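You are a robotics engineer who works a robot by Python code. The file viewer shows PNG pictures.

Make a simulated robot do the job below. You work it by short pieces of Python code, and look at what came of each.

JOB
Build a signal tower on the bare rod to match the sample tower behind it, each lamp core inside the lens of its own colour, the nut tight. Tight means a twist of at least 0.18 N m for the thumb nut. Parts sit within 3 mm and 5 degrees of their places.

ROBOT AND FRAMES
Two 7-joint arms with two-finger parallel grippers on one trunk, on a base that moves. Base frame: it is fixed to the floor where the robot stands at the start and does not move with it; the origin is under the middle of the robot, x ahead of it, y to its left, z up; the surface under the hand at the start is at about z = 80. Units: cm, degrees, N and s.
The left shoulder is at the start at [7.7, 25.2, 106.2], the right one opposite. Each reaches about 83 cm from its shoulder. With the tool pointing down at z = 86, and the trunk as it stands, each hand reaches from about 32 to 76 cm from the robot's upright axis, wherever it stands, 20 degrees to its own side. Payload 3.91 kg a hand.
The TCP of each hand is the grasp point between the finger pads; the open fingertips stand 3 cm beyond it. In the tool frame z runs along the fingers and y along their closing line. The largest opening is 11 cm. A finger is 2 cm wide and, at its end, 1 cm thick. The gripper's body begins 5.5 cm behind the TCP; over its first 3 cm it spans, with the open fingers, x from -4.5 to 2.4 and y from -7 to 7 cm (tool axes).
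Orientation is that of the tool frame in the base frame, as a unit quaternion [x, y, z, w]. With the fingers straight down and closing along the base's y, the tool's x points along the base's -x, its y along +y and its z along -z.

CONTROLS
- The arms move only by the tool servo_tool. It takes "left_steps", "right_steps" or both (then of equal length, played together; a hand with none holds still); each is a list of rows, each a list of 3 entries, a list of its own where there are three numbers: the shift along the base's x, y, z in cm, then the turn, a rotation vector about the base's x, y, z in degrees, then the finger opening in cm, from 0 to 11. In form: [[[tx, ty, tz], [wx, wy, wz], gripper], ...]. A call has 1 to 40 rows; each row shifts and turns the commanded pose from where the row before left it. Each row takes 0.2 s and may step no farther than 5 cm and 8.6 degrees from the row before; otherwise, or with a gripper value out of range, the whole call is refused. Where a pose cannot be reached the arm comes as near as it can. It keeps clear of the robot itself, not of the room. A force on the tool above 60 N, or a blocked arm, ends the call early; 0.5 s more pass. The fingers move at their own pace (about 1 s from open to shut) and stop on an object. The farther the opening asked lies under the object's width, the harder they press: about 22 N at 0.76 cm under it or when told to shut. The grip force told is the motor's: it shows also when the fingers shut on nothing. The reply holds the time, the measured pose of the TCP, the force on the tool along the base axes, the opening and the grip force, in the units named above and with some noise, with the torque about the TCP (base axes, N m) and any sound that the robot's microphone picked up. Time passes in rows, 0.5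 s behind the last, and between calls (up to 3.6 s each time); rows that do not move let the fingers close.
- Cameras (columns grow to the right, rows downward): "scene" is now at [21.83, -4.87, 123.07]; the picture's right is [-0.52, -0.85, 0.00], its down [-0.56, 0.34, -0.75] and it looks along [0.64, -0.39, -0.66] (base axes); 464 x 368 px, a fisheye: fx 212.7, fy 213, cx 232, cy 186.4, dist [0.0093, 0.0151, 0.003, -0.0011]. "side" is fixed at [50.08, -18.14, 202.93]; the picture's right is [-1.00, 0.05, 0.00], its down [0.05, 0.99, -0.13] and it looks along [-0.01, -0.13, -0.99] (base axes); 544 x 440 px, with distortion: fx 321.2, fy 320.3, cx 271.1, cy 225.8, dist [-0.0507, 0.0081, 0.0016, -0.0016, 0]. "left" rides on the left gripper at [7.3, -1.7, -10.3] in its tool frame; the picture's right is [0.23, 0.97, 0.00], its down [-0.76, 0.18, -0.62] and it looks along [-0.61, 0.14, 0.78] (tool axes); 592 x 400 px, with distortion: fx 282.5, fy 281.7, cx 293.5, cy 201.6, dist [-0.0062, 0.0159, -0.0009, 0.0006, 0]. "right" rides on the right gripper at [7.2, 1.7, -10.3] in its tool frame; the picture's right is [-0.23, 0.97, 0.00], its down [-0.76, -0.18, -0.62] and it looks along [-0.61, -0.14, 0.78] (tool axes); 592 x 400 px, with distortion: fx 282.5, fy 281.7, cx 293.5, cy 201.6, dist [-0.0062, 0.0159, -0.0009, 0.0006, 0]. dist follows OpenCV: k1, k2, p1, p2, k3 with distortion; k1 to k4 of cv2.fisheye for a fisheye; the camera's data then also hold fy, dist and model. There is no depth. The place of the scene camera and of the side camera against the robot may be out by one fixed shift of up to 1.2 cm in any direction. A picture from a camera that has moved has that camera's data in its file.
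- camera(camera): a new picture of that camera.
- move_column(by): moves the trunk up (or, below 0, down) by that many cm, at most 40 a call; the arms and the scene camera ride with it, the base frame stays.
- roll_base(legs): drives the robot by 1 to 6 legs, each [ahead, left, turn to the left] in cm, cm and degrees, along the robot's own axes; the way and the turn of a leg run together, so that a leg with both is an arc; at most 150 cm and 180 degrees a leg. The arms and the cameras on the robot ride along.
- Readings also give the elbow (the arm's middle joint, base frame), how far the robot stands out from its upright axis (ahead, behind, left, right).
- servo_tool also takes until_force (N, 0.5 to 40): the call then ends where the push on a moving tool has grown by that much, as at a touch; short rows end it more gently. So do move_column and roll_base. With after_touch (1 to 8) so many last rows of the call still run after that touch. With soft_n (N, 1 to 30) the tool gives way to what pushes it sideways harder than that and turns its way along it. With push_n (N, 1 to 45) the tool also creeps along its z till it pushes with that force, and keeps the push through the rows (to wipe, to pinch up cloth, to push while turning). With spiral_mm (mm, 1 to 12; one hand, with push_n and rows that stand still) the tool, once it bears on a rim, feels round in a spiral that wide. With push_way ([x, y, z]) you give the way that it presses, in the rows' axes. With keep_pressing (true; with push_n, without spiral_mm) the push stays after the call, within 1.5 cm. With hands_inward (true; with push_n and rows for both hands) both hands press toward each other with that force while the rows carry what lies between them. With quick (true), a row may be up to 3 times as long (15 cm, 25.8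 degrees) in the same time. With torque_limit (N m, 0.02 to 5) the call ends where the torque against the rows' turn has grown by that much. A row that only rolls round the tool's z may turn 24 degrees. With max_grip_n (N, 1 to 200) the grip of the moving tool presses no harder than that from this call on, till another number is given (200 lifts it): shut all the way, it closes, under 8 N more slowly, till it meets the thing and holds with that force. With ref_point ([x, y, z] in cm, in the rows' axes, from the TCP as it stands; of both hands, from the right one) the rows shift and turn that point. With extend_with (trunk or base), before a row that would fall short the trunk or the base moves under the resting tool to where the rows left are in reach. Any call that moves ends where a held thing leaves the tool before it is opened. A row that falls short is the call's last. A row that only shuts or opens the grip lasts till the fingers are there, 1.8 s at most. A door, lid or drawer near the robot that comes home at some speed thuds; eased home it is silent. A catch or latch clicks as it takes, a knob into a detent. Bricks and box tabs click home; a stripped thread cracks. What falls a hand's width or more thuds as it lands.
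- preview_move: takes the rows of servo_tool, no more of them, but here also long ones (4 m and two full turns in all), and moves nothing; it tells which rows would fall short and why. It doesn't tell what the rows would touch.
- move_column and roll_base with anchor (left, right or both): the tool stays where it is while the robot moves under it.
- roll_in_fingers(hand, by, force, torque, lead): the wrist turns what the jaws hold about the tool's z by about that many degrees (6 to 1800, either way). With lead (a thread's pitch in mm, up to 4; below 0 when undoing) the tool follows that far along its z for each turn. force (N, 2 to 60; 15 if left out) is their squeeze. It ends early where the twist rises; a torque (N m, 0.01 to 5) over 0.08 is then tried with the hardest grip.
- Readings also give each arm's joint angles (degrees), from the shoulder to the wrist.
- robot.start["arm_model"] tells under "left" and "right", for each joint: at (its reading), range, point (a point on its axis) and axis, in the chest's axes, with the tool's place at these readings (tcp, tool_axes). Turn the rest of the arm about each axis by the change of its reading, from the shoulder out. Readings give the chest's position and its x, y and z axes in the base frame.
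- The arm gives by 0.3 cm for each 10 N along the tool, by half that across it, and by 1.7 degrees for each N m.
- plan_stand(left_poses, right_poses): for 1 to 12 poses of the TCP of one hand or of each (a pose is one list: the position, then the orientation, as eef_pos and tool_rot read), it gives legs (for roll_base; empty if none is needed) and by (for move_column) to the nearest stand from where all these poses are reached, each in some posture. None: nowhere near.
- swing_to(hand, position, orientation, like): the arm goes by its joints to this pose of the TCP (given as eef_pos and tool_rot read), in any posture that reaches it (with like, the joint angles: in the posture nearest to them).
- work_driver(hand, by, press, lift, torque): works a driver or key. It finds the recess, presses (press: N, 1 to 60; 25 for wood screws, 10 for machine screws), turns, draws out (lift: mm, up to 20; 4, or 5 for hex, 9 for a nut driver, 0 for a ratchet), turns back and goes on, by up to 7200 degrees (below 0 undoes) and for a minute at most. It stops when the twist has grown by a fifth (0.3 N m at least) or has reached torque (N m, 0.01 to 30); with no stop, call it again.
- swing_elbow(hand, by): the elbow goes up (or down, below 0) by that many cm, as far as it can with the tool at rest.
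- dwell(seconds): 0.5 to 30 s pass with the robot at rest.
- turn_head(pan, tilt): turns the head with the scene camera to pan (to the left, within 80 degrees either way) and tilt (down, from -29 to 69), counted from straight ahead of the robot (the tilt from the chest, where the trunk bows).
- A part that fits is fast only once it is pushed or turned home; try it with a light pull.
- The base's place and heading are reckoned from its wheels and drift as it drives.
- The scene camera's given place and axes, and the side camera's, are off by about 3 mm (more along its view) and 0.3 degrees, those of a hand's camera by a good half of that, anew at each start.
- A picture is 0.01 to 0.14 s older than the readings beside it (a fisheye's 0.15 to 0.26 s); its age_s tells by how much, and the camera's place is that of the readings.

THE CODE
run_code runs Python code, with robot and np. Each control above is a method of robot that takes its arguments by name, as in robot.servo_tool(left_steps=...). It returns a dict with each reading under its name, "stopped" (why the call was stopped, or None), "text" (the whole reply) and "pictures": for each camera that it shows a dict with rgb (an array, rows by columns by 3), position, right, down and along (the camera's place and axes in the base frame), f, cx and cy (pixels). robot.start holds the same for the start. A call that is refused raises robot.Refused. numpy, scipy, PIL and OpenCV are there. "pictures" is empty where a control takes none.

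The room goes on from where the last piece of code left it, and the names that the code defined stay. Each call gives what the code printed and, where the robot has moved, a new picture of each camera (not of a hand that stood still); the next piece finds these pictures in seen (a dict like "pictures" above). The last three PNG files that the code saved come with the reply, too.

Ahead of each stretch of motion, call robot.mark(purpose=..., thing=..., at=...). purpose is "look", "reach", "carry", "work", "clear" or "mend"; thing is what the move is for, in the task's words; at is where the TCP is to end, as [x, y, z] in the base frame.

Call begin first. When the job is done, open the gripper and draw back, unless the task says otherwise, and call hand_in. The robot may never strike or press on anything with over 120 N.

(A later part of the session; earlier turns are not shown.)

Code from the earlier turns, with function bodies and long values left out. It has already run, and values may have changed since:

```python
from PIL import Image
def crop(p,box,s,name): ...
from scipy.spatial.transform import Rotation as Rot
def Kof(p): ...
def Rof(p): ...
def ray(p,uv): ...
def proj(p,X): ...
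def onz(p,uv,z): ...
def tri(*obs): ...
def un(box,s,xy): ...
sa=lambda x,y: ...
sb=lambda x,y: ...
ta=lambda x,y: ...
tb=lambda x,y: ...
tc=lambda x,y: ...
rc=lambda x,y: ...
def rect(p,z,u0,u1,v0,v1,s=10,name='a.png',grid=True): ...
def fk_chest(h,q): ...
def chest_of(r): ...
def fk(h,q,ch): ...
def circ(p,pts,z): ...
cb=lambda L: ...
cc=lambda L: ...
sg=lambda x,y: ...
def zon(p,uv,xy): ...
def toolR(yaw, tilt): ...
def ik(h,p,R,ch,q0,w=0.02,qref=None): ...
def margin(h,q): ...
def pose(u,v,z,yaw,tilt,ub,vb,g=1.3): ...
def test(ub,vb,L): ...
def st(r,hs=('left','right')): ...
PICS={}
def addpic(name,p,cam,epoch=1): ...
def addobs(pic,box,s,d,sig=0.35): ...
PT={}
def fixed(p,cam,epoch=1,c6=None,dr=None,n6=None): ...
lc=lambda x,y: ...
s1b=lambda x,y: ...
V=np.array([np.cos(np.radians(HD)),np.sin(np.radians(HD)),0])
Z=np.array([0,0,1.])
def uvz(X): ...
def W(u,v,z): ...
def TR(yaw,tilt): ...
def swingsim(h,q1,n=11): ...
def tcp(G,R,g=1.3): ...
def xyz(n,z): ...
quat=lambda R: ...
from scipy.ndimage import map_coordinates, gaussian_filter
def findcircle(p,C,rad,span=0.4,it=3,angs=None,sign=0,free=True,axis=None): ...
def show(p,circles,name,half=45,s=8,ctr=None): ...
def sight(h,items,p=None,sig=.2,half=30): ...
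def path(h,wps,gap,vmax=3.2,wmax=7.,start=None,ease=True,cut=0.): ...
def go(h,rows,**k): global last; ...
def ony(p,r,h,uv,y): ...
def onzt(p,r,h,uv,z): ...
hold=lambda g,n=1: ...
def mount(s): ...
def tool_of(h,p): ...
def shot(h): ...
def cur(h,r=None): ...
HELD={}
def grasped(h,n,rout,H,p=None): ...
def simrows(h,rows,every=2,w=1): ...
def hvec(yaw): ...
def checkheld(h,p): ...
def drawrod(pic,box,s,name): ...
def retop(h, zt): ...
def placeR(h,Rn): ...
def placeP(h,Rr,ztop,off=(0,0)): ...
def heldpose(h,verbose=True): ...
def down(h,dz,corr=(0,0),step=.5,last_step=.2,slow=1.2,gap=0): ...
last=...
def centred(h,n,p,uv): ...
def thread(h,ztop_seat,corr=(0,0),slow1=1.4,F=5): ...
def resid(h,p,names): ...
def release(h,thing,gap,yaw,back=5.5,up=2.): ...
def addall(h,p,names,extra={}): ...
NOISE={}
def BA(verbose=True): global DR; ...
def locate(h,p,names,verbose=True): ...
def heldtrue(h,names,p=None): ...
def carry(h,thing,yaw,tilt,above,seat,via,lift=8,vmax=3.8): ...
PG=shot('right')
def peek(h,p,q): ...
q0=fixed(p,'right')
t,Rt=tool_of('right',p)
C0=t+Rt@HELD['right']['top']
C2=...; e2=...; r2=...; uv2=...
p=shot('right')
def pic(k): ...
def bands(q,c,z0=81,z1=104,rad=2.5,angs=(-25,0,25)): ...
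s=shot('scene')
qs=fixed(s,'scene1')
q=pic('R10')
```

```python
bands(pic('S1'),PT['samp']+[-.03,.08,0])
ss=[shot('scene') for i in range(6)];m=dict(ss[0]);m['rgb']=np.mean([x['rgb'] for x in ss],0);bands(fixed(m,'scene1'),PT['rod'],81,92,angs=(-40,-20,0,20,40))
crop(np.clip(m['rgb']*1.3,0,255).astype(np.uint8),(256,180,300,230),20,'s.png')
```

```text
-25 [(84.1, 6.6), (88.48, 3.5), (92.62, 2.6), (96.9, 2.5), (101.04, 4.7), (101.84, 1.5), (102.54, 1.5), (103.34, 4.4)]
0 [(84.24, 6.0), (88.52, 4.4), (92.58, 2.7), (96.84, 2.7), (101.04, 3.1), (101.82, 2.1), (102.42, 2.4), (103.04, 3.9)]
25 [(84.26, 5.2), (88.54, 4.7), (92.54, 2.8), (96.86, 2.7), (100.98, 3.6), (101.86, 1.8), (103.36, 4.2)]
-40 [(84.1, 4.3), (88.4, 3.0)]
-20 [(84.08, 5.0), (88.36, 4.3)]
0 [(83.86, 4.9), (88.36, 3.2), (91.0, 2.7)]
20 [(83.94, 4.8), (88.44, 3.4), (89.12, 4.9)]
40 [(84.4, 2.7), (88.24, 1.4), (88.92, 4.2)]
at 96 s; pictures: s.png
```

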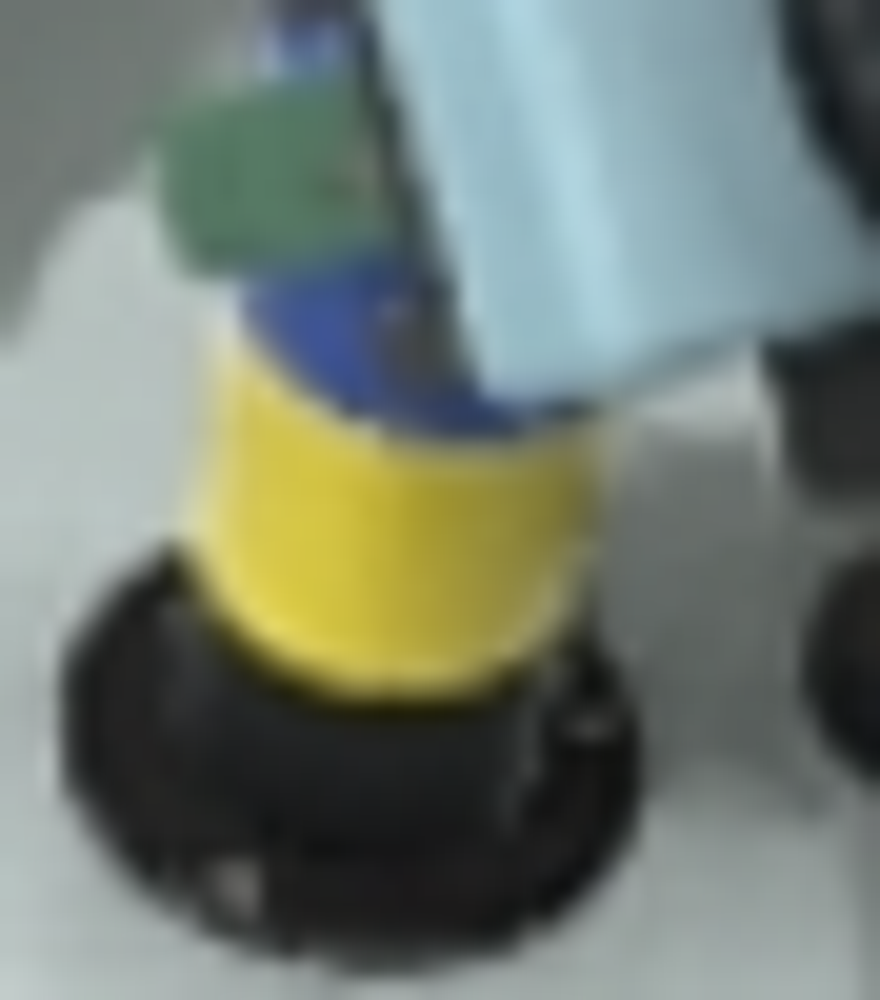

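```python
a=np.array(Image.fromarray(pic('R10')['rgb']).crop((360,60,520,130)).resize((1280,560),Image.BICUBIC));b=np.array(Image.fromarray(pic('L5')['rgb']).crop((230,20,390,120)).resize((1280,800),Image.BICUBIC))
Image.fromarray(np.vstack([a,b])).save('a.png')
ch=chest_of(last);Rr=TR(0,25)
t0,R0=cur('right');s0=(t0-5.5*hvec(25)+2*Z,R0)
wps=[s0,(tcp(W(-17.5,62,99),TR(10,38),1.8),TR(10,38)),(tcp(W(-17.9,72,97),TR(0,30),1.8),TR(0,30)),(tcp(xyz('rlens',91),Rr,1.8)-1*V,Rr),(tcp(xyz('rlens',83.3),Rr,1.8),Rr)]
rows=path('right',wps,7,vmax=3.6,cut=.6);simrows('right',rows,1);print(robot.preview_move(right_steps=rows)['text'])
```

```text
0 tcp [-7.4 63.1 92.9] wrist [-13.  51. 106.] elb [-41.  40.  99.] [ 104.   38.  -68.  115. -133.   75.   49.] 0.0 0.0
1 tcp [-8.8 60.6 94.1] wrist [-14.  48. 108.] elb [-43.  39.  99.] [ 104.   41.  -67.  121. -131.   78.   51.] 0.0 0.0
2 tcp [-11.2  60.   95.9] wrist [-16.  48. 110.] elb [-44.  38. 100.] [ 106.   44.  -65.  123. -127.   82.   53.] 0.0 0.0
3 tcp [-14.   60.4  97.8] wrist [-17.  48. 112.] elb [-45.  38. 102.] [ 109.   46.  -63.  122. -123.   86.   54.] 0.0 0.0
4 tcp [-16.6  60.9  99.6] wrist [-19.  49. 114.] elb [-45.  38. 103.] [ 111.   47.  -62.  119. -119.   90.   54.] 0.0 0.0
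5 tcp [-17.7  63.1 100. ] wrist [-19.  52. 115.] elb [-44.  38. 104.] [ 113.   45.  -62.  113. -118.   92.   53.] 0.0 0.0
6 tcp [-17.8  66.4  99.4] wrist [-19.  56. 115.] elb [-42.  40. 104.] [ 114.   41.  -63.  104. -119.   92.   52.] 0.0 0.0
7 tcp [-17.9  69.7  98.8] wrist [-18.  60. 115.] elb [-40.  41. 104.] [ 115.   36.  -65.   94. -119.   92.   50.] 0.0 0.0
8 tcp [-17.9  72.9  97.6] wrist [-18.  64. 114.] elb [-38.  43. 104.] [ 116.   32.  -66.   84. -120.   90.   46.] 0.0 0.0
9 tcp [-17.9  75.8  96. ] wrist [-18.  67. 113.] elb [-36.  43. 104.] [ 116.   28.  -67.   74. -120.   87.   41.] 0.1 0.0
10 tcp [-17.9  78.8  94.4] wrist [-18.  70. 111.] elb [-33.  45. 104.] [ 116.   23.  -67.   62. -120.   83.   35.] 0.1 0.0
11 tcp [-17.9  81.5  92.6] wrist [-18.  73. 110.] elb [-30.  45. 104.] [ 117.   18.  -68.   49. -120.   80.   29.] 0.1 0.1
12 tcp [-17.9  82.5  89.6] wrist [-18.  74. 107.] elb [-29.  46. 103.] [ 115.   15.  -68.   42. -120.   76.   26.] 0.1 0.0
13 tcp [-17.9  83.   86.3] wrist [-18.  75. 104.] elb [-28.  46. 102.] [ 113.   13.  -69.   39. -121.   72.   25.] 0.0 0.0
14 tcp [-17.9  83.1  84.9] wrist [-18.  75. 102.] elb [-27.  46. 102.] [ 112.   13.  -69.   37. -121.   70.   24.] 0.0 0.0
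every row is in reach
at 96 s; pictures: scene, side, a.png
```

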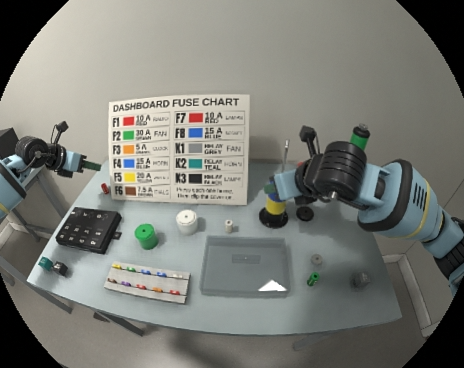

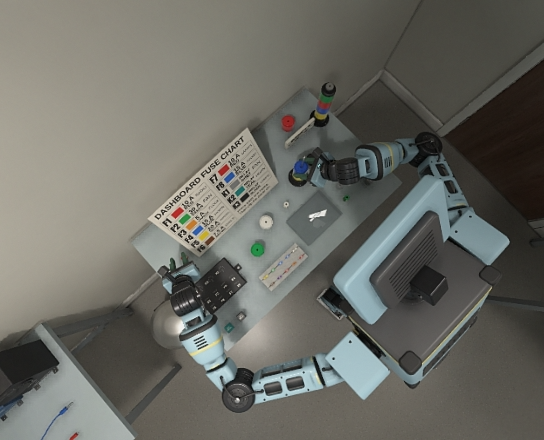

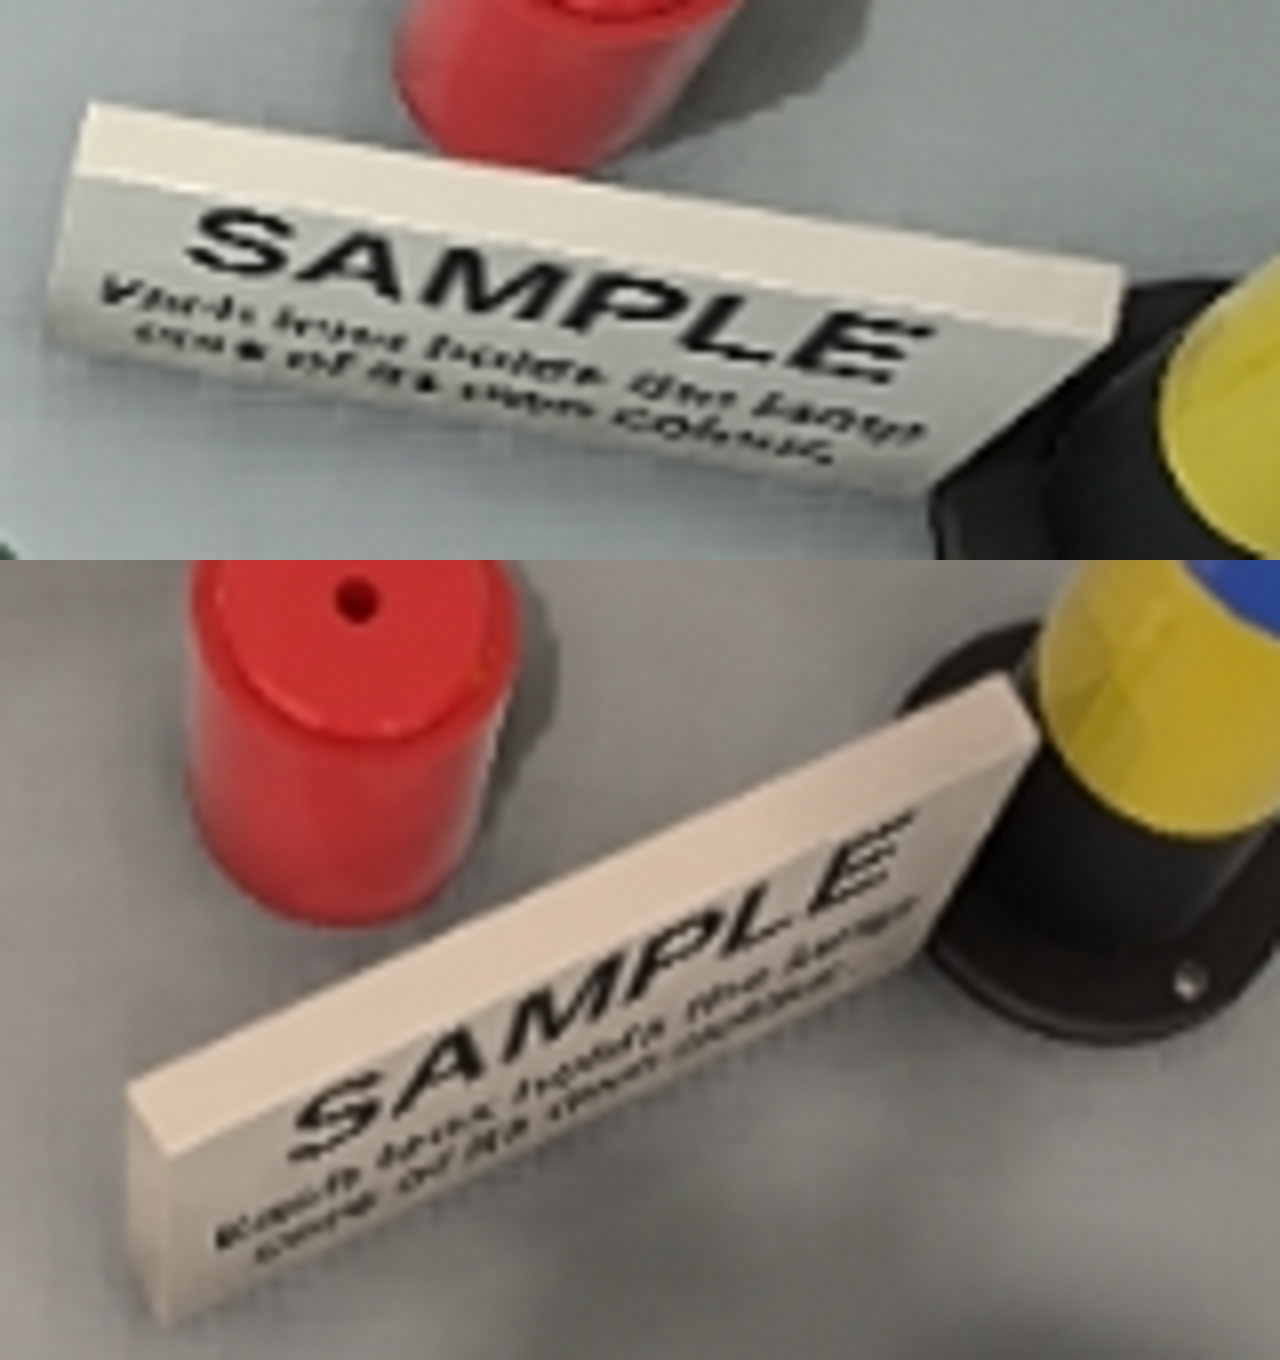

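```python
A=lambda x,y:un((360,60),8,(x,y));B=lambda x,y:un((230,20),8,(x,y-560))
for a,b in[((90,102),(127,1088)),((77,170),(170,1157)),((1126,268),(1001,672)),((1116,336),(1040,738))]:
    X,e=tri((pic('R10'),A(*a)),(pic('L5'),B(*b)));print(uvz(X),e)
release('right','blue lens',6.8,25)
PB=shot('right');qB=locate('right',PB,['wlens','wcore','cap'])
for z in(92.7,92.9,93.1):
    C,r2,uv2,e2=findcircle(qB,xyz('rod',z-.35),2.48,span=.4,angs=np.arange(0,360,5));print(z,C[:2]-PT['rod'][:2],2*r2,e2)
bands(qB,PT['rod'],81,94);show(qB,[(xyz('rod',92.55),2.5),(xyz('rod',88.35),2.5),(xyz('rod',84.15),2.5)],'s.png',90,5,ctr=(290,110))
```

```text
[-10.67  78.06  86.05] [0.02, 0.02]
[-10.74  76.99  85.94] [0.02, 0.02]
[-25.68  78.21  85.89] [0.02, 0.02]
[-25.73  77.11  85.9 ] [0.04, 0.04]
t 97.8 stopped: None
right p [ 33.21 -50.6   93.99] F [-0.5, 0.8, -1.1] T [-0.01, -0.01, 0.01] gap 6.82 grip 0.1 q [ 104   42  -66  123 -131   78   52] elb [-6.24, -57.49, 98.92]
landmarks ['wlens', 'wcore'] pose fix [ 0.05  0.03  0.01 -0.02  0.04 -0.  ] px 0.22721581966592908
92.7 [ 0.17 -0.03] 5.069479555345586 0.005156815627302417
92.9 [ 0.05 -0.  ] 4.998920862230874 0.0049922069791283885
93.1 [-0.07  0.03] 4.92834575419276 0.004995192756723332
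-25 [(84.18, 6.2), (85.84, 2.9), (88.36, 4.5), (92.74, 3.2), (93.62, 3.6)]
0 [(84.12, 6.1), (85.72, 3.4), (88.44, 4.1), (92.6, 3.3), (93.46, 4.6)]
25 [(84.22, 4.3), (86.1, 3.7), (88.4, 4.7), (91.94, 6.5), (92.64, 5.8), (93.62, 3.1)]
at 98 s; pictures: scene, right, side, s.png
```

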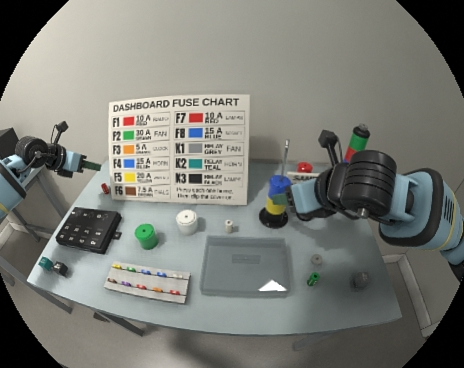

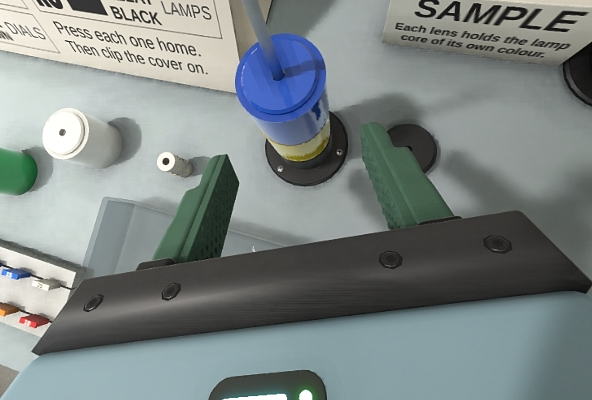

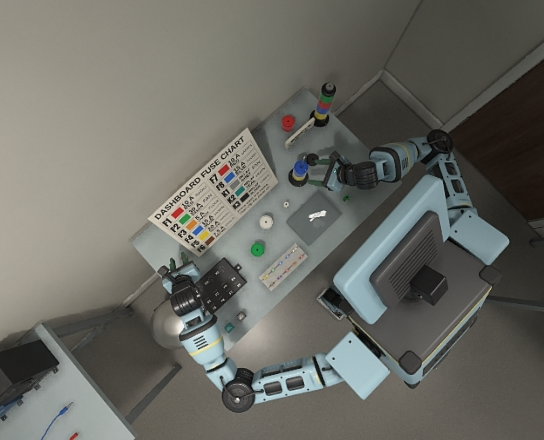

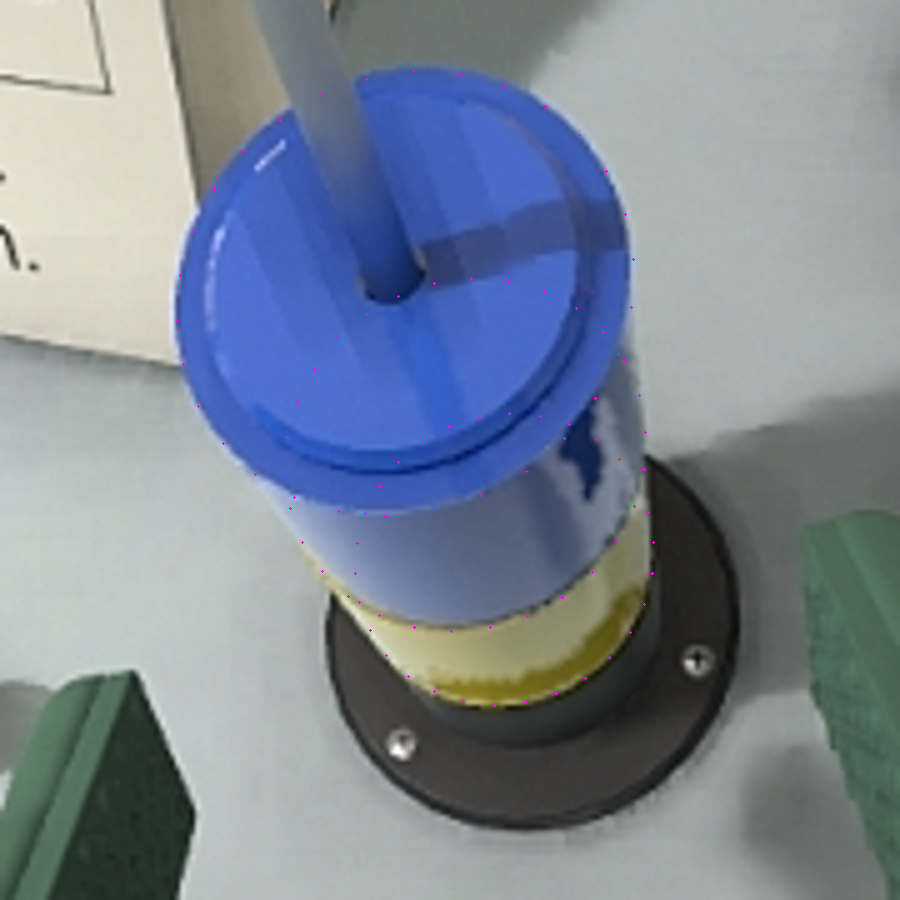

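```python
Rr=TR(0,25)
robot.mark(purpose='reach',thing='red lens',at=tcp(xyz('rlens',83.2),Rr,1.8).round(1).tolist())
wps=[(tcp(W(-17.5,61.5,98),TR(10,38),1.8),TR(10,38)),(tcp(W(-17.7,72,96.5),TR(0,30),1.8),TR(0,30)),(tcp(xyz('rlens',90.5),Rr,1.8)-.5*V,Rr)]
r=go('right',path('right',wps,7,vmax=3.6,cut=.6))
PRr=shot('right');resid('right',PRr,['rlens'])
Rl=TR(-15,45);tg=tcp(xyz('rcore',82.8),Rl)
robot.mark(purpose='reach',thing='red lamp core',at=tg.round(1).tolist())
r=go('left',path('left',[(tg+Z*3,Rl),(tg,Rl)],3.2,vmax=2.2,cut=.6)+hold(3.2)+hold(0))
print('err',cur('left')[0]-tg,Rot.from_matrix(cur('left')[1]@Rl.T).as_rotvec(degrees=True))
PG=shot('left');grasped('left','rcore',.9,3.45,PG)
```

```text
t 100.4 stopped: None
right p [ 41.57 -73.54  91.91] F [0.0, 0.0, 0.8] T [0.01, 0.02, -0.03] gap 6.94 grip 0.0 q [ 117   14  -67   41 -120   78   25] elb [9.55, -52.88, 104.44]
   rlens [ 0.01 -0.16] dia 0.68 0.005
t 102.4 stopped: None
left p [ 82.5  -21.31  83.66] F [-0.4, 0.0, 0.0] T [-0.01, -0.01, 0.03] gap 1.63 grip 21.7 q [  94   64  -66   83 -103   42    1] elb [60.37, 17.12, 99.22]
err [ 0.04 -0.07 -0.03] [-0.05 -0.42 -0.23]
hole [ 0.03 -0.03  0.  ] 0.752 [293.67 167.  ] 0.003 | rim [ 0.04 -0.04  0.  ] 1.76 0.01
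{'n': 'rcore', 'top': array([ 0.5 , -0.01,  0.74]), 'up': array([ 0.71, -0.01, -0.7 ]), 'H': 3.45, 'uv': array([293.67, 167.  ]), 'rout': 0.9, 'dout': np.float64(1.760342649156677)}
at 102 s; pictures: scene, right, left, side, s.png
```

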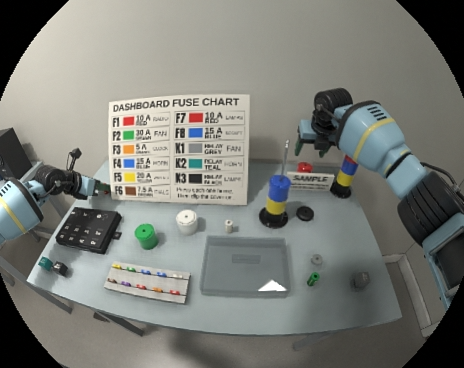

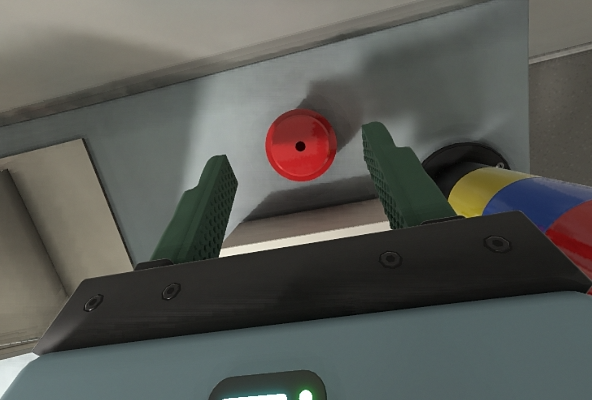

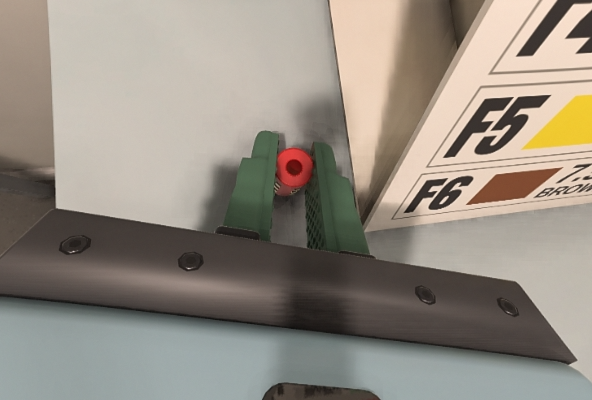

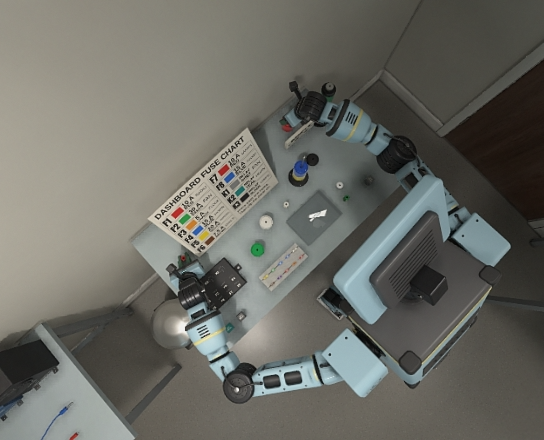

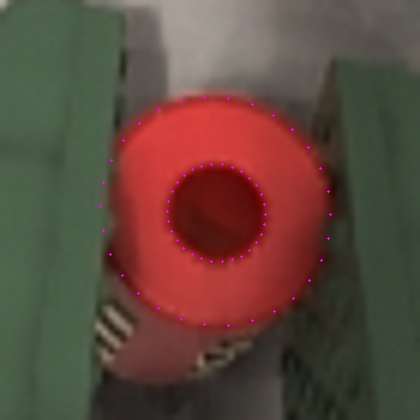

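```python
r=carry('left','red lamp core',-40,45,3.45+.7,96.35,[(tcp(W(38,65,99),TR(-20,45)),TR(-20,45)),(tcp(W(10,60,108),TR(-35,45)),TR(-35,45))],lift=7,vmax=4)
p=shot('left');checkheld('left',p);top,bot,q=heldtrue('left',['rlens','cap','wcore'],p)
print('reading-camera',np.array(last['left_eef_pos'])-tool_of('left',p)[0])
q2=dict(q);q2['rgb']=np.clip(255*(q['rgb']/255.)**.6,0,255).astype(np.uint8)
show(q2,[(top,.35),(bot,.9),(xyz('rod',92.57),2.5),(xyz('rod',92.9),2.0)],'s.png',42,12,ctr=(282,195))
```

```text
23 every row is in reach
t 107.3 stopped: None
left p [ 39.07 -52.03 107.65] F [-0.3, -0.1, -0.5] T [-0.02, -0.01, 0.02] gap 1.63 grip 22.1 q [ 126    9  -70   86 -114   74   37] elb [52.7, -13.75, 109.52]
top-rod [-0.01 -0.01] z 107.35 | bottom-rod [-0.03 -0.01] z 103.9 | lean [0.34 0.08]
held hole moved [0.   0.01 0.  ] dia 0.775 [-0.12  0.15] 0.005
landmarks ['rlens'] pose fix [ 0.02  0.06  0.03 -0.09  0.03  0.01] px 0.18226727088037364
TRUE top-rod [-0.06  0.05] z 107.31 | bottom-rod [-0.08  0.05] z 103.86 | lean [ 0.38 -0.01]
reading-camera [0.08 0.14 0.14]
at 107 s; pictures: scene, left, side, s.png
```

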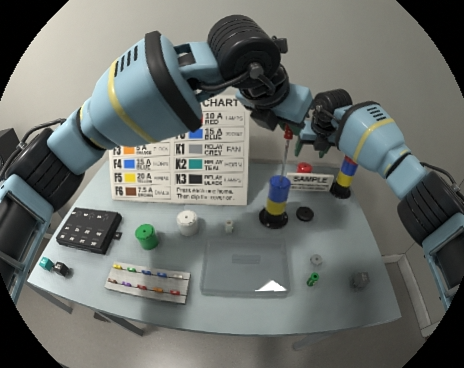

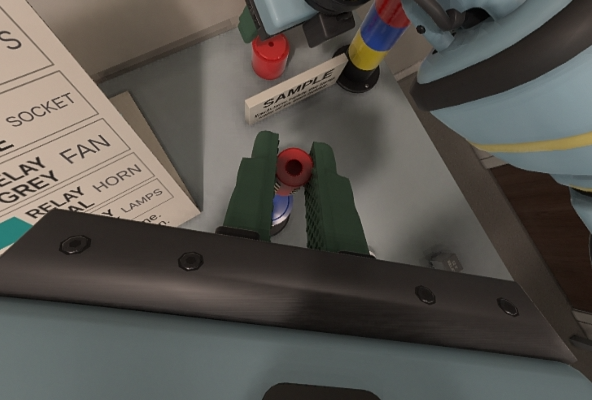

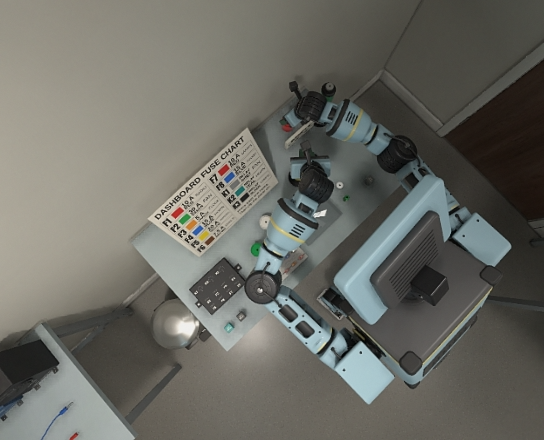

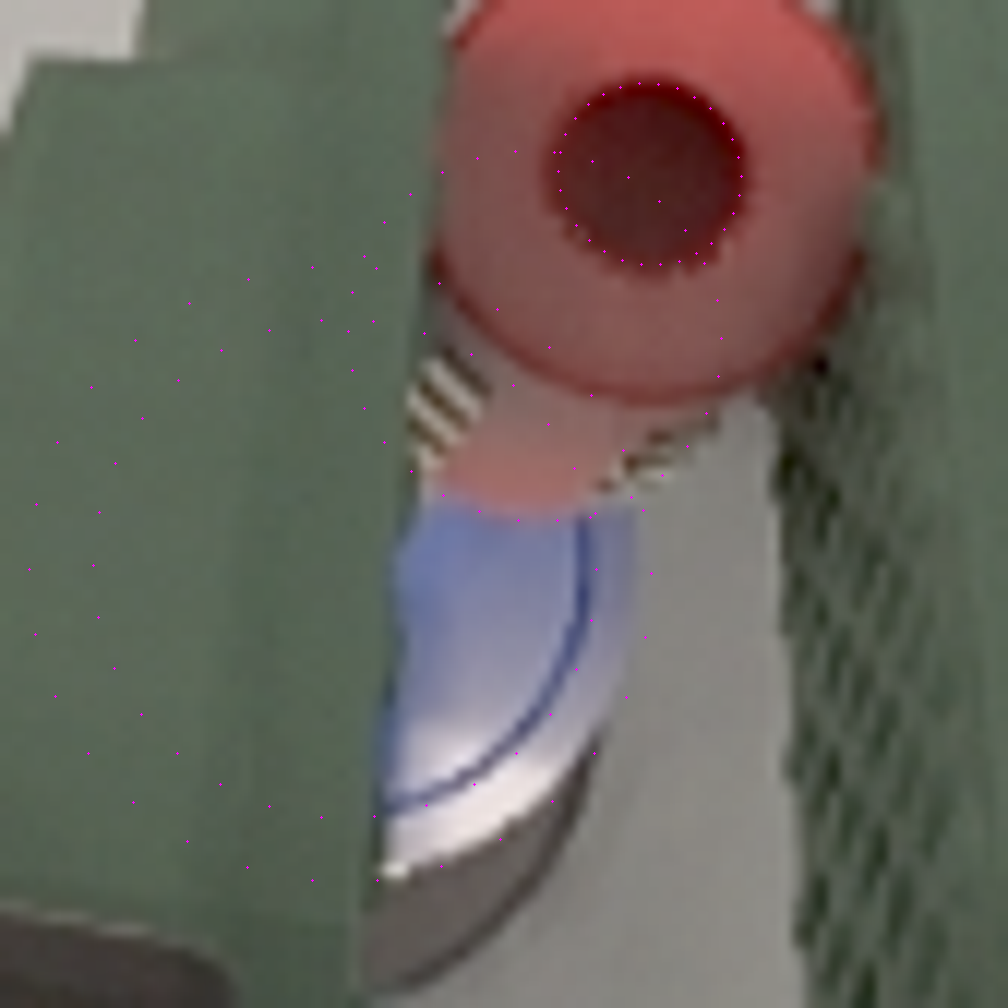

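```python
top,bot=thread('left',96.3,(.11,-.06),F=6)
```

```text
t 114.2 stopped: stopped in row 29 (left hand): the force on the tool changed by as much as was asked; the commanded pose now lies on the row's line, as far along as the tool got
left p [ 39.02 -52.08  96.35] F [-0.7, -0.7, 0.2] T [-0.01, 0.02, -0.01] gap 1.63 grip 21.8 q [ 117   12  -77   92 -124   67   41] elb [53.92, -12.22, 103.4]
  > stopped in row 29 (left hand): the force on the tool changed by as much as was asked; the commanded pose now lies on the row's line, as far along as the tool got
top-rod [ 0.   -0.01] z 96.21 | bottom-rod [-0.02 -0.02] z 92.76 | lean [0.35 0.13]
at 114 s; pictures: scene, left, side
```

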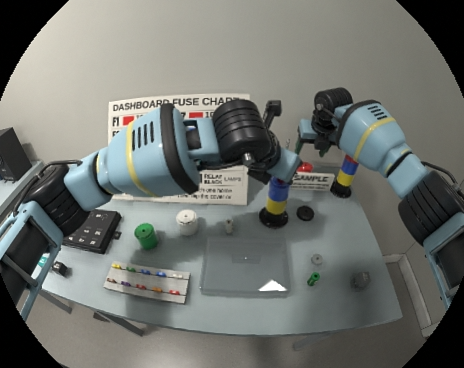

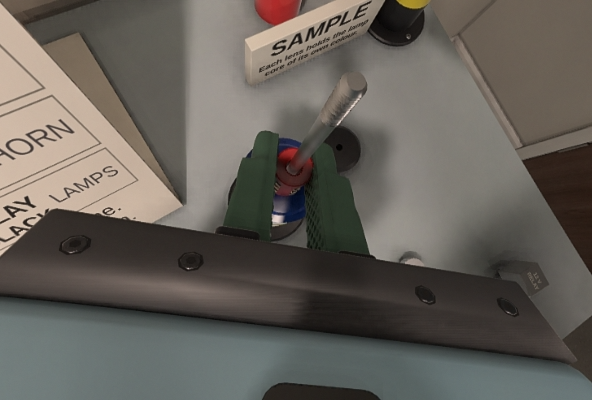

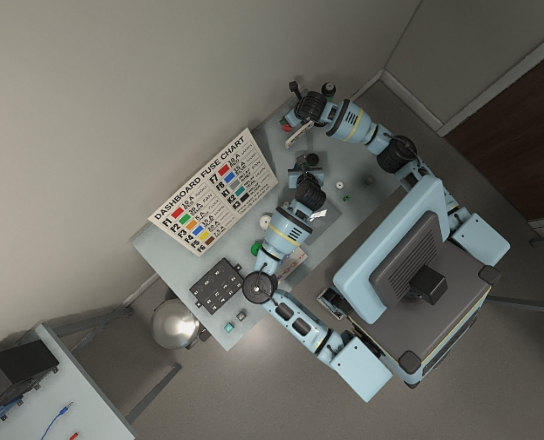

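```python
release('left','red lamp core',3.4,-40,back=4.5,up=.5)
Rg=TR(-20,38)
robot.mark(purpose='reach',thing='green lens',at=tcp(xyz('glens',83.1),Rg,1.5).round(1).tolist())
r=go('left',path('left',[(tcp(W(14,56,94),TR(-28,41)),TR(-28,41)),(tcp(xyz('glens',90),Rg,1.5),Rg)],7,vmax=3.8,cut=.7))
resid('left',shot('left'),['glens','wlens'])
tg=tcp(xyz('rlens',83.2)+np.array([0,-.06,0]),Rr,1.8)
robot.mark(purpose='reach',thing='red lens',at=tg.round(1).tolist())
r=go('right',path('right',[(tg+Z*3,Rr),(tg,Rr)],7,vmax=1.7,cut=.6)+hold(7)+hold(0))
print('err',cur('right')[0]-tg,Rot.from_matrix(cur('right')[1]@Rr.T).as_rotvec(degrees=True))
PG=shot('right');grasped('right','rlens',2.0,4.5,PG)
```

```text
t 115.7 stopped: None
left p [ 39.1  -47.49  96.84] F [0.6, -0.1, 1.1] T [0.03, 0.01, 0.03] gap 3.4 grip 0.2 q [ 116   18  -76  103 -124   70   46] elb [56.19, -9.75, 103.49]
t 118.0 stopped: None
left p [ 54.76 -23.66  91.36] F [-0.6, -0.6, 0.5] T [0.02, -0.03, 0.0] gap 6.99 grip 0.0 q [ 108   64  -73  134 -121   72   51] elb [61.33, 15.85, 102.47]
   glens [0.01 0.09] dia 0.67 0.005
   wlens [0.02 0.09] dia 0.69 0.005
t 120.7 stopped: None
right p [ 41.96 -74.08  84.78] F [0.2, -0.5, -0.1] T [0.01, -0.01, 0.0] gap 4.8 grip 21.8 q [ 112   13  -69   38 -121   70   24] elb [10.31, -52.62, 101.64]
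err [-0.16 -0.01  0.02] [-0.35 -0.14  0.03]
hole [-0.1  -0.17  0.  ] 0.656 [292.28 168.2 ] 0.005 | rim [-0.16 -0.11  0.  ] 4.001 0.012
{'n': 'rlens', 'top': array([0.7 , 0.02, 0.56]), 'up': array([ 0.43,  0.  , -0.9 ]), 'H': 4.5, 'uv': array([292.28, 168.2 ]), 'rout': 2.0, 'dout': np.float64(4.001121185439536)}
at 121 s; pictures: scene, right, left, side, s.png
```

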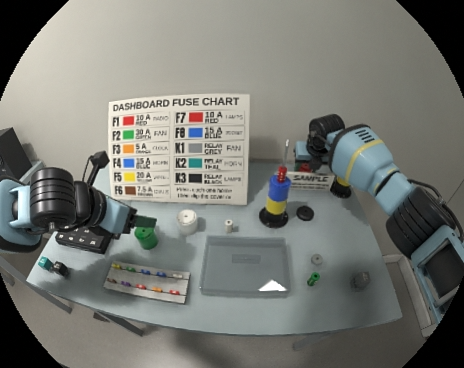

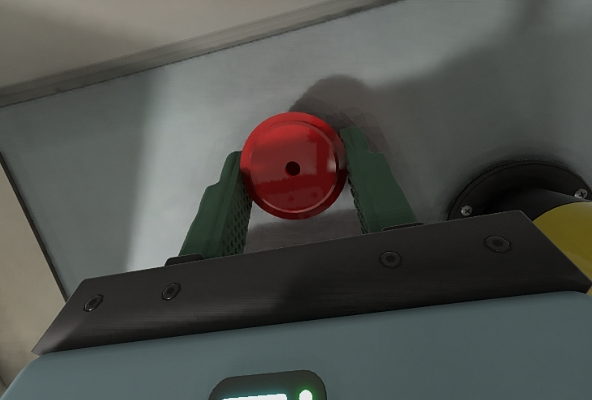

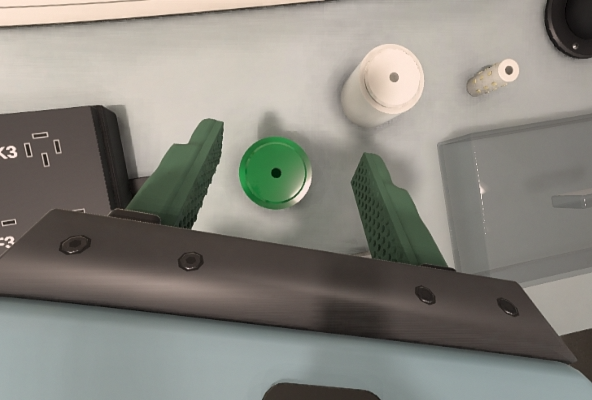

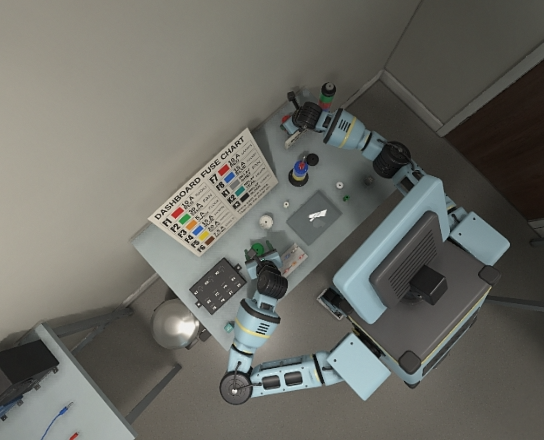

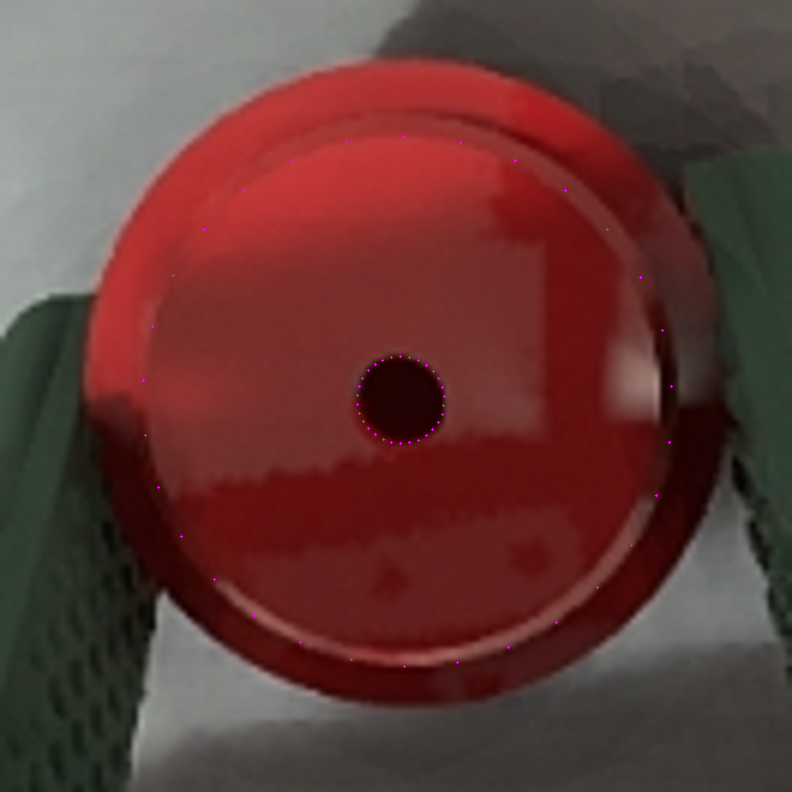

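```python
r=carry('right','red lens',22,25,1.0,97.1,[(tcp(W(-17.2,76.5,101),Rr,1.8),Rr),(tcp(W(-14,67,108.3),TR(12,25),1.8),TR(12,25))],lift=9,vmax=3.6)
p=shot('right');checkheld('right',p);top,bot,q=heldtrue('right',['glens','wlens','wcore','cap','nut','gcore'],p)
peek('right',p,q)
```

```text
18 every row is in reach
t 124.6 stopped: None
right p [ 38.34 -52.69 104.41] F [0.0, 0.4, -1.1] T [0.06, 0.03, -0.02] gap 4.8 grip 21.8 q [ 126   26  -68   91 -104   95   42] elb [3.8, -55.99, 109.45]
top-rod [0.12 0.02] z 104.28 | bottom-rod [0.11 0.04] z 99.78 | lean [ 0.16 -0.23]
held hole moved [-0.04 -0.1   0.  ] dia 0.484 [ 2.33 -0.72] 0.012
landmarks ['glens', 'wlens', 'wcore', 'cap'] pose fix [ 0.04  0.02  0.01 -0.03  0.04 -0.  ] px 0.1969132227838486
TRUE top-rod [ 0.07 -0.01] z 104.28 | bottom-rod [0.05 0.01] z 99.78 | lean [ 0.2  -0.22]
at 125 s; pictures: scene, right, side, s.png
```

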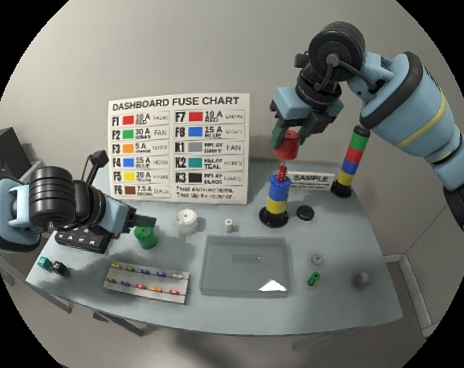

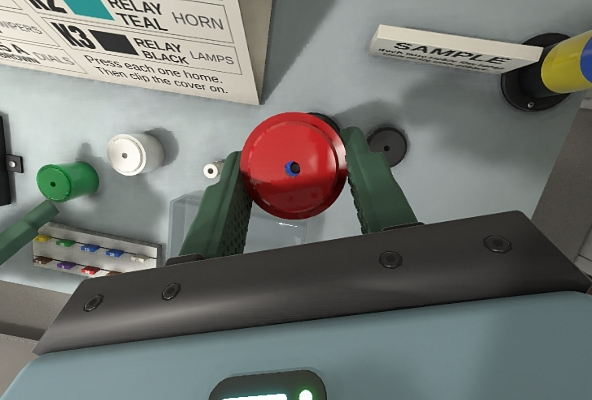

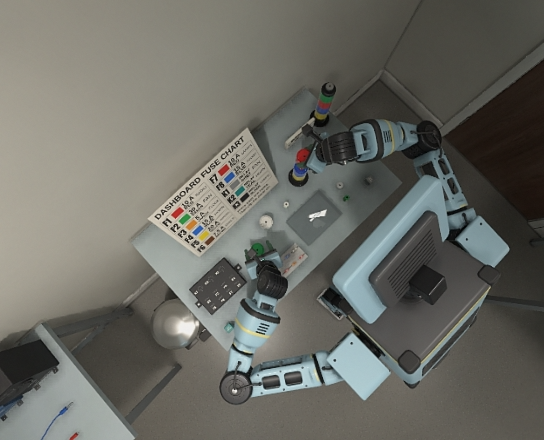

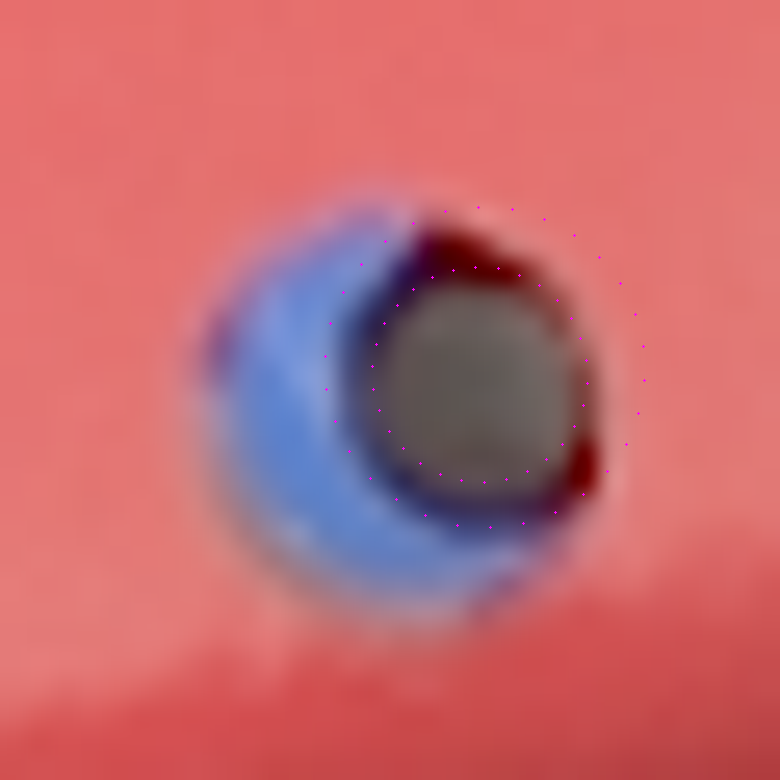

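```python
top,bot=thread('right',97.0,(-.09,.02),F=6)
p=shot('right');top,bot,q=heldtrue('right',['glens','wlens','wcore','cap'],p)
```

```text
t 129.7 stopped: stopped in row 22 (right hand): the force on the tool changed by as much as was asked; the commanded pose now lies on the row's line, as far along as the tool got
right p [ 38.14 -52.77  96.98] F [0.6, -0.7, 0.7] T [-0.04, -0.02, -0.04] gap 4.8 grip 21.9 q [ 120   28  -72   97 -108   89   44] elb [2.52, -56.55, 105.36]
  > stopped in row 22 (right hand): the force on the tool changed by as much as was asked; the commanded pose now lies on the row's line, as far along as the tool got
top-rod [-0.01 -0.14] z 96.95 | bottom-rod [-0.02 -0.14] z 92.45 | lean [ 0.24 -0.09]
landmarks ['wlens', 'wcore', 'cap'] pose fix [-0.04  0.12 -0.02 -0.1  -0.08  0.01] px 0.22653543607358984
TRUE top-rod [-0.08 -0.02] z 97.01 | bottom-rod [-0.1  -0.01] z 92.51 | lean [ 0.28 -0.22]
at 130 s; pictures: scene, right, side
```

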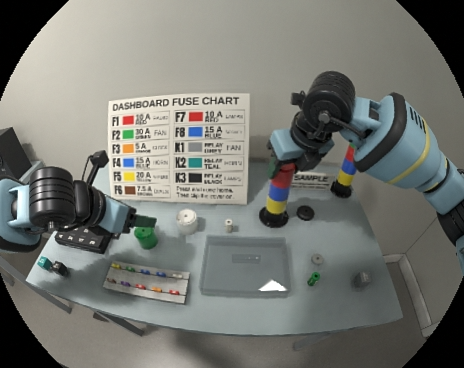

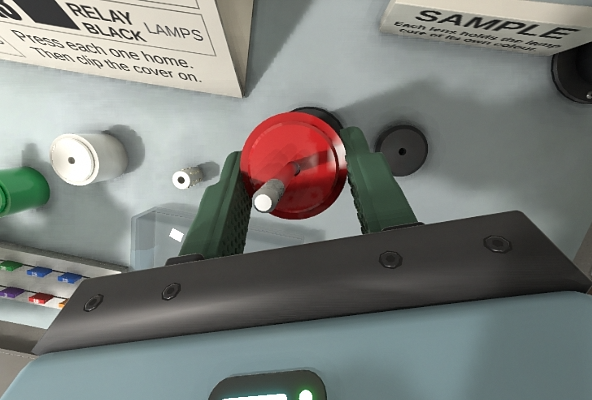

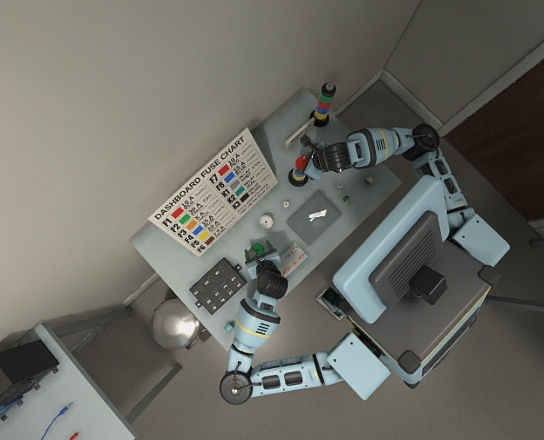

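```python
release('right','red lens',6.8,22,back=5.5,up=1.)
PB=shot('right');qB=locate('right',PB,['wlens','wcore','cap']);bands(qB,PT['rod'],83,98)
ch=chest_of(last);Rc=TR(33,22)
wps=[(tcp(xyz('gcore',89)+W(0,2.5,0),Rc,1.8),Rc),(tcp(xyz('gcore',86.5),Rc,1.8),Rc)]
rows=path('right',wps,3.4,vmax=3.4,cut=.6);simrows('right',rows,1);pv=robot.preview_move(right_steps=rows)['text'];print(pv)
if pv.startswith('every'):
    robot.mark(purpose='reach',thing='green lamp core',at=tcp(xyz('gcore',82.6),Rc,1.8).round(1).tolist())
    r=go('right',rows);PC=shot('right');resid('right',PC,['gcore'])
    q=fixed(PC,'right');C,r_,uv,e=findcircle(q,PT['nut'],.3,span=.8,sign=1);print('nut',C-PT['nut'],2*r_,e);C2,r2,uv2,e2=findcircle(q,C,1.3,span=.4);print(C2-PT['nut'],2*r2,e2)
    show(q,[(C,r_),(C2,r2)],'s.png',40,10)
```

```text
t 131.3 stopped: None
right p [ 33.24 -50.3   98.05] F [0.1, -0.1, -0.2] T [0.01, -0.01, -0.01] gap 6.8 grip 0.1 q [ 120   35  -70  110 -106   92   50] elb [-0.96, -57.31, 105.67]
landmarks ['wlens', 'wcore', 'cap'] pose fix [ 0.12 -0.08 -0.01  0.08  0.12  0.03] px 0.29557055700399815
-25 [(83.62, 1.2), (95.72, 3.3)]
0 [(84.38, 1.9), (91.32, 1.3), (91.98, 1.4), (95.9, 5.0)]
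25 [(84.74, 1.8), (95.54, 2.1)]
0 tcp [-9.2 58.2 97.4] wrist [-12.  51. 115.] elb [-40.  42. 105.] [ 119.   36.  -70.  113. -106.   92.   51.] 0.0 0.0
1 tcp [-10.3  55.9  95.8] wrist [-14.  49. 113.] elb [-42.  40. 104.] [ 117.   40.  -70.  119. -105.   91.   51.] 0.0 0.0
2 tcp [-11.4  53.6  94.2] wrist [-15.  47. 112.] elb [-44.  39. 104.] [ 115.   44.  -70.  124. -105.   90.   50.] 0.0 0.0
3 tcp [-12.5  51.3  92.6] wrist [-16.  45. 110.] elb [-45.  38. 103.] [ 113.   47.  -71.  129. -105.   89.   50.] 0.0 0.0
4 tcp [-13.5  49.1  91. ] wrist [-17.  43. 109.] elb [-47.  36. 102.] [ 110.   51.  -72.  134. -106.   87.   49.] 0.0 0.0
5 tcp [-13.9  46.9  89. ] wrist [-18.  41. 107.] elb [-48.  35. 101.] [ 108.   53.  -73.  138. -109.   86.   51.] 0.0 0.0
6 tcp [-13.9  46.1  88.2] wrist [-18.  40. 106.] elb [-48.  35. 101.] [ 107.   53.  -74.  140. -111.   86.   52.] 0.0 0.0
every row is in reach
t 133.0 stopped: None
right p [ 20.32 -43.93  87.99] F [0.7, 0.7, -0.3] T [-0.02, 0.02, -0.01] gap 3.43 grip 0.1 q [ 106   54  -73  139 -110   86   50] elb [-12.79, -57.83, 100.59]
   gcore [ 0.09 -0.08] dia 0.73 0.003
nut [ 0.05 -0.11  0.  ] 0.6505745660919771 0.004657205756384529
[ 0.04 -0.1   0.  ] 2.6166505572103955 0.006800302206026468
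at 133 s; pictures: scene, right, side, s.png
```

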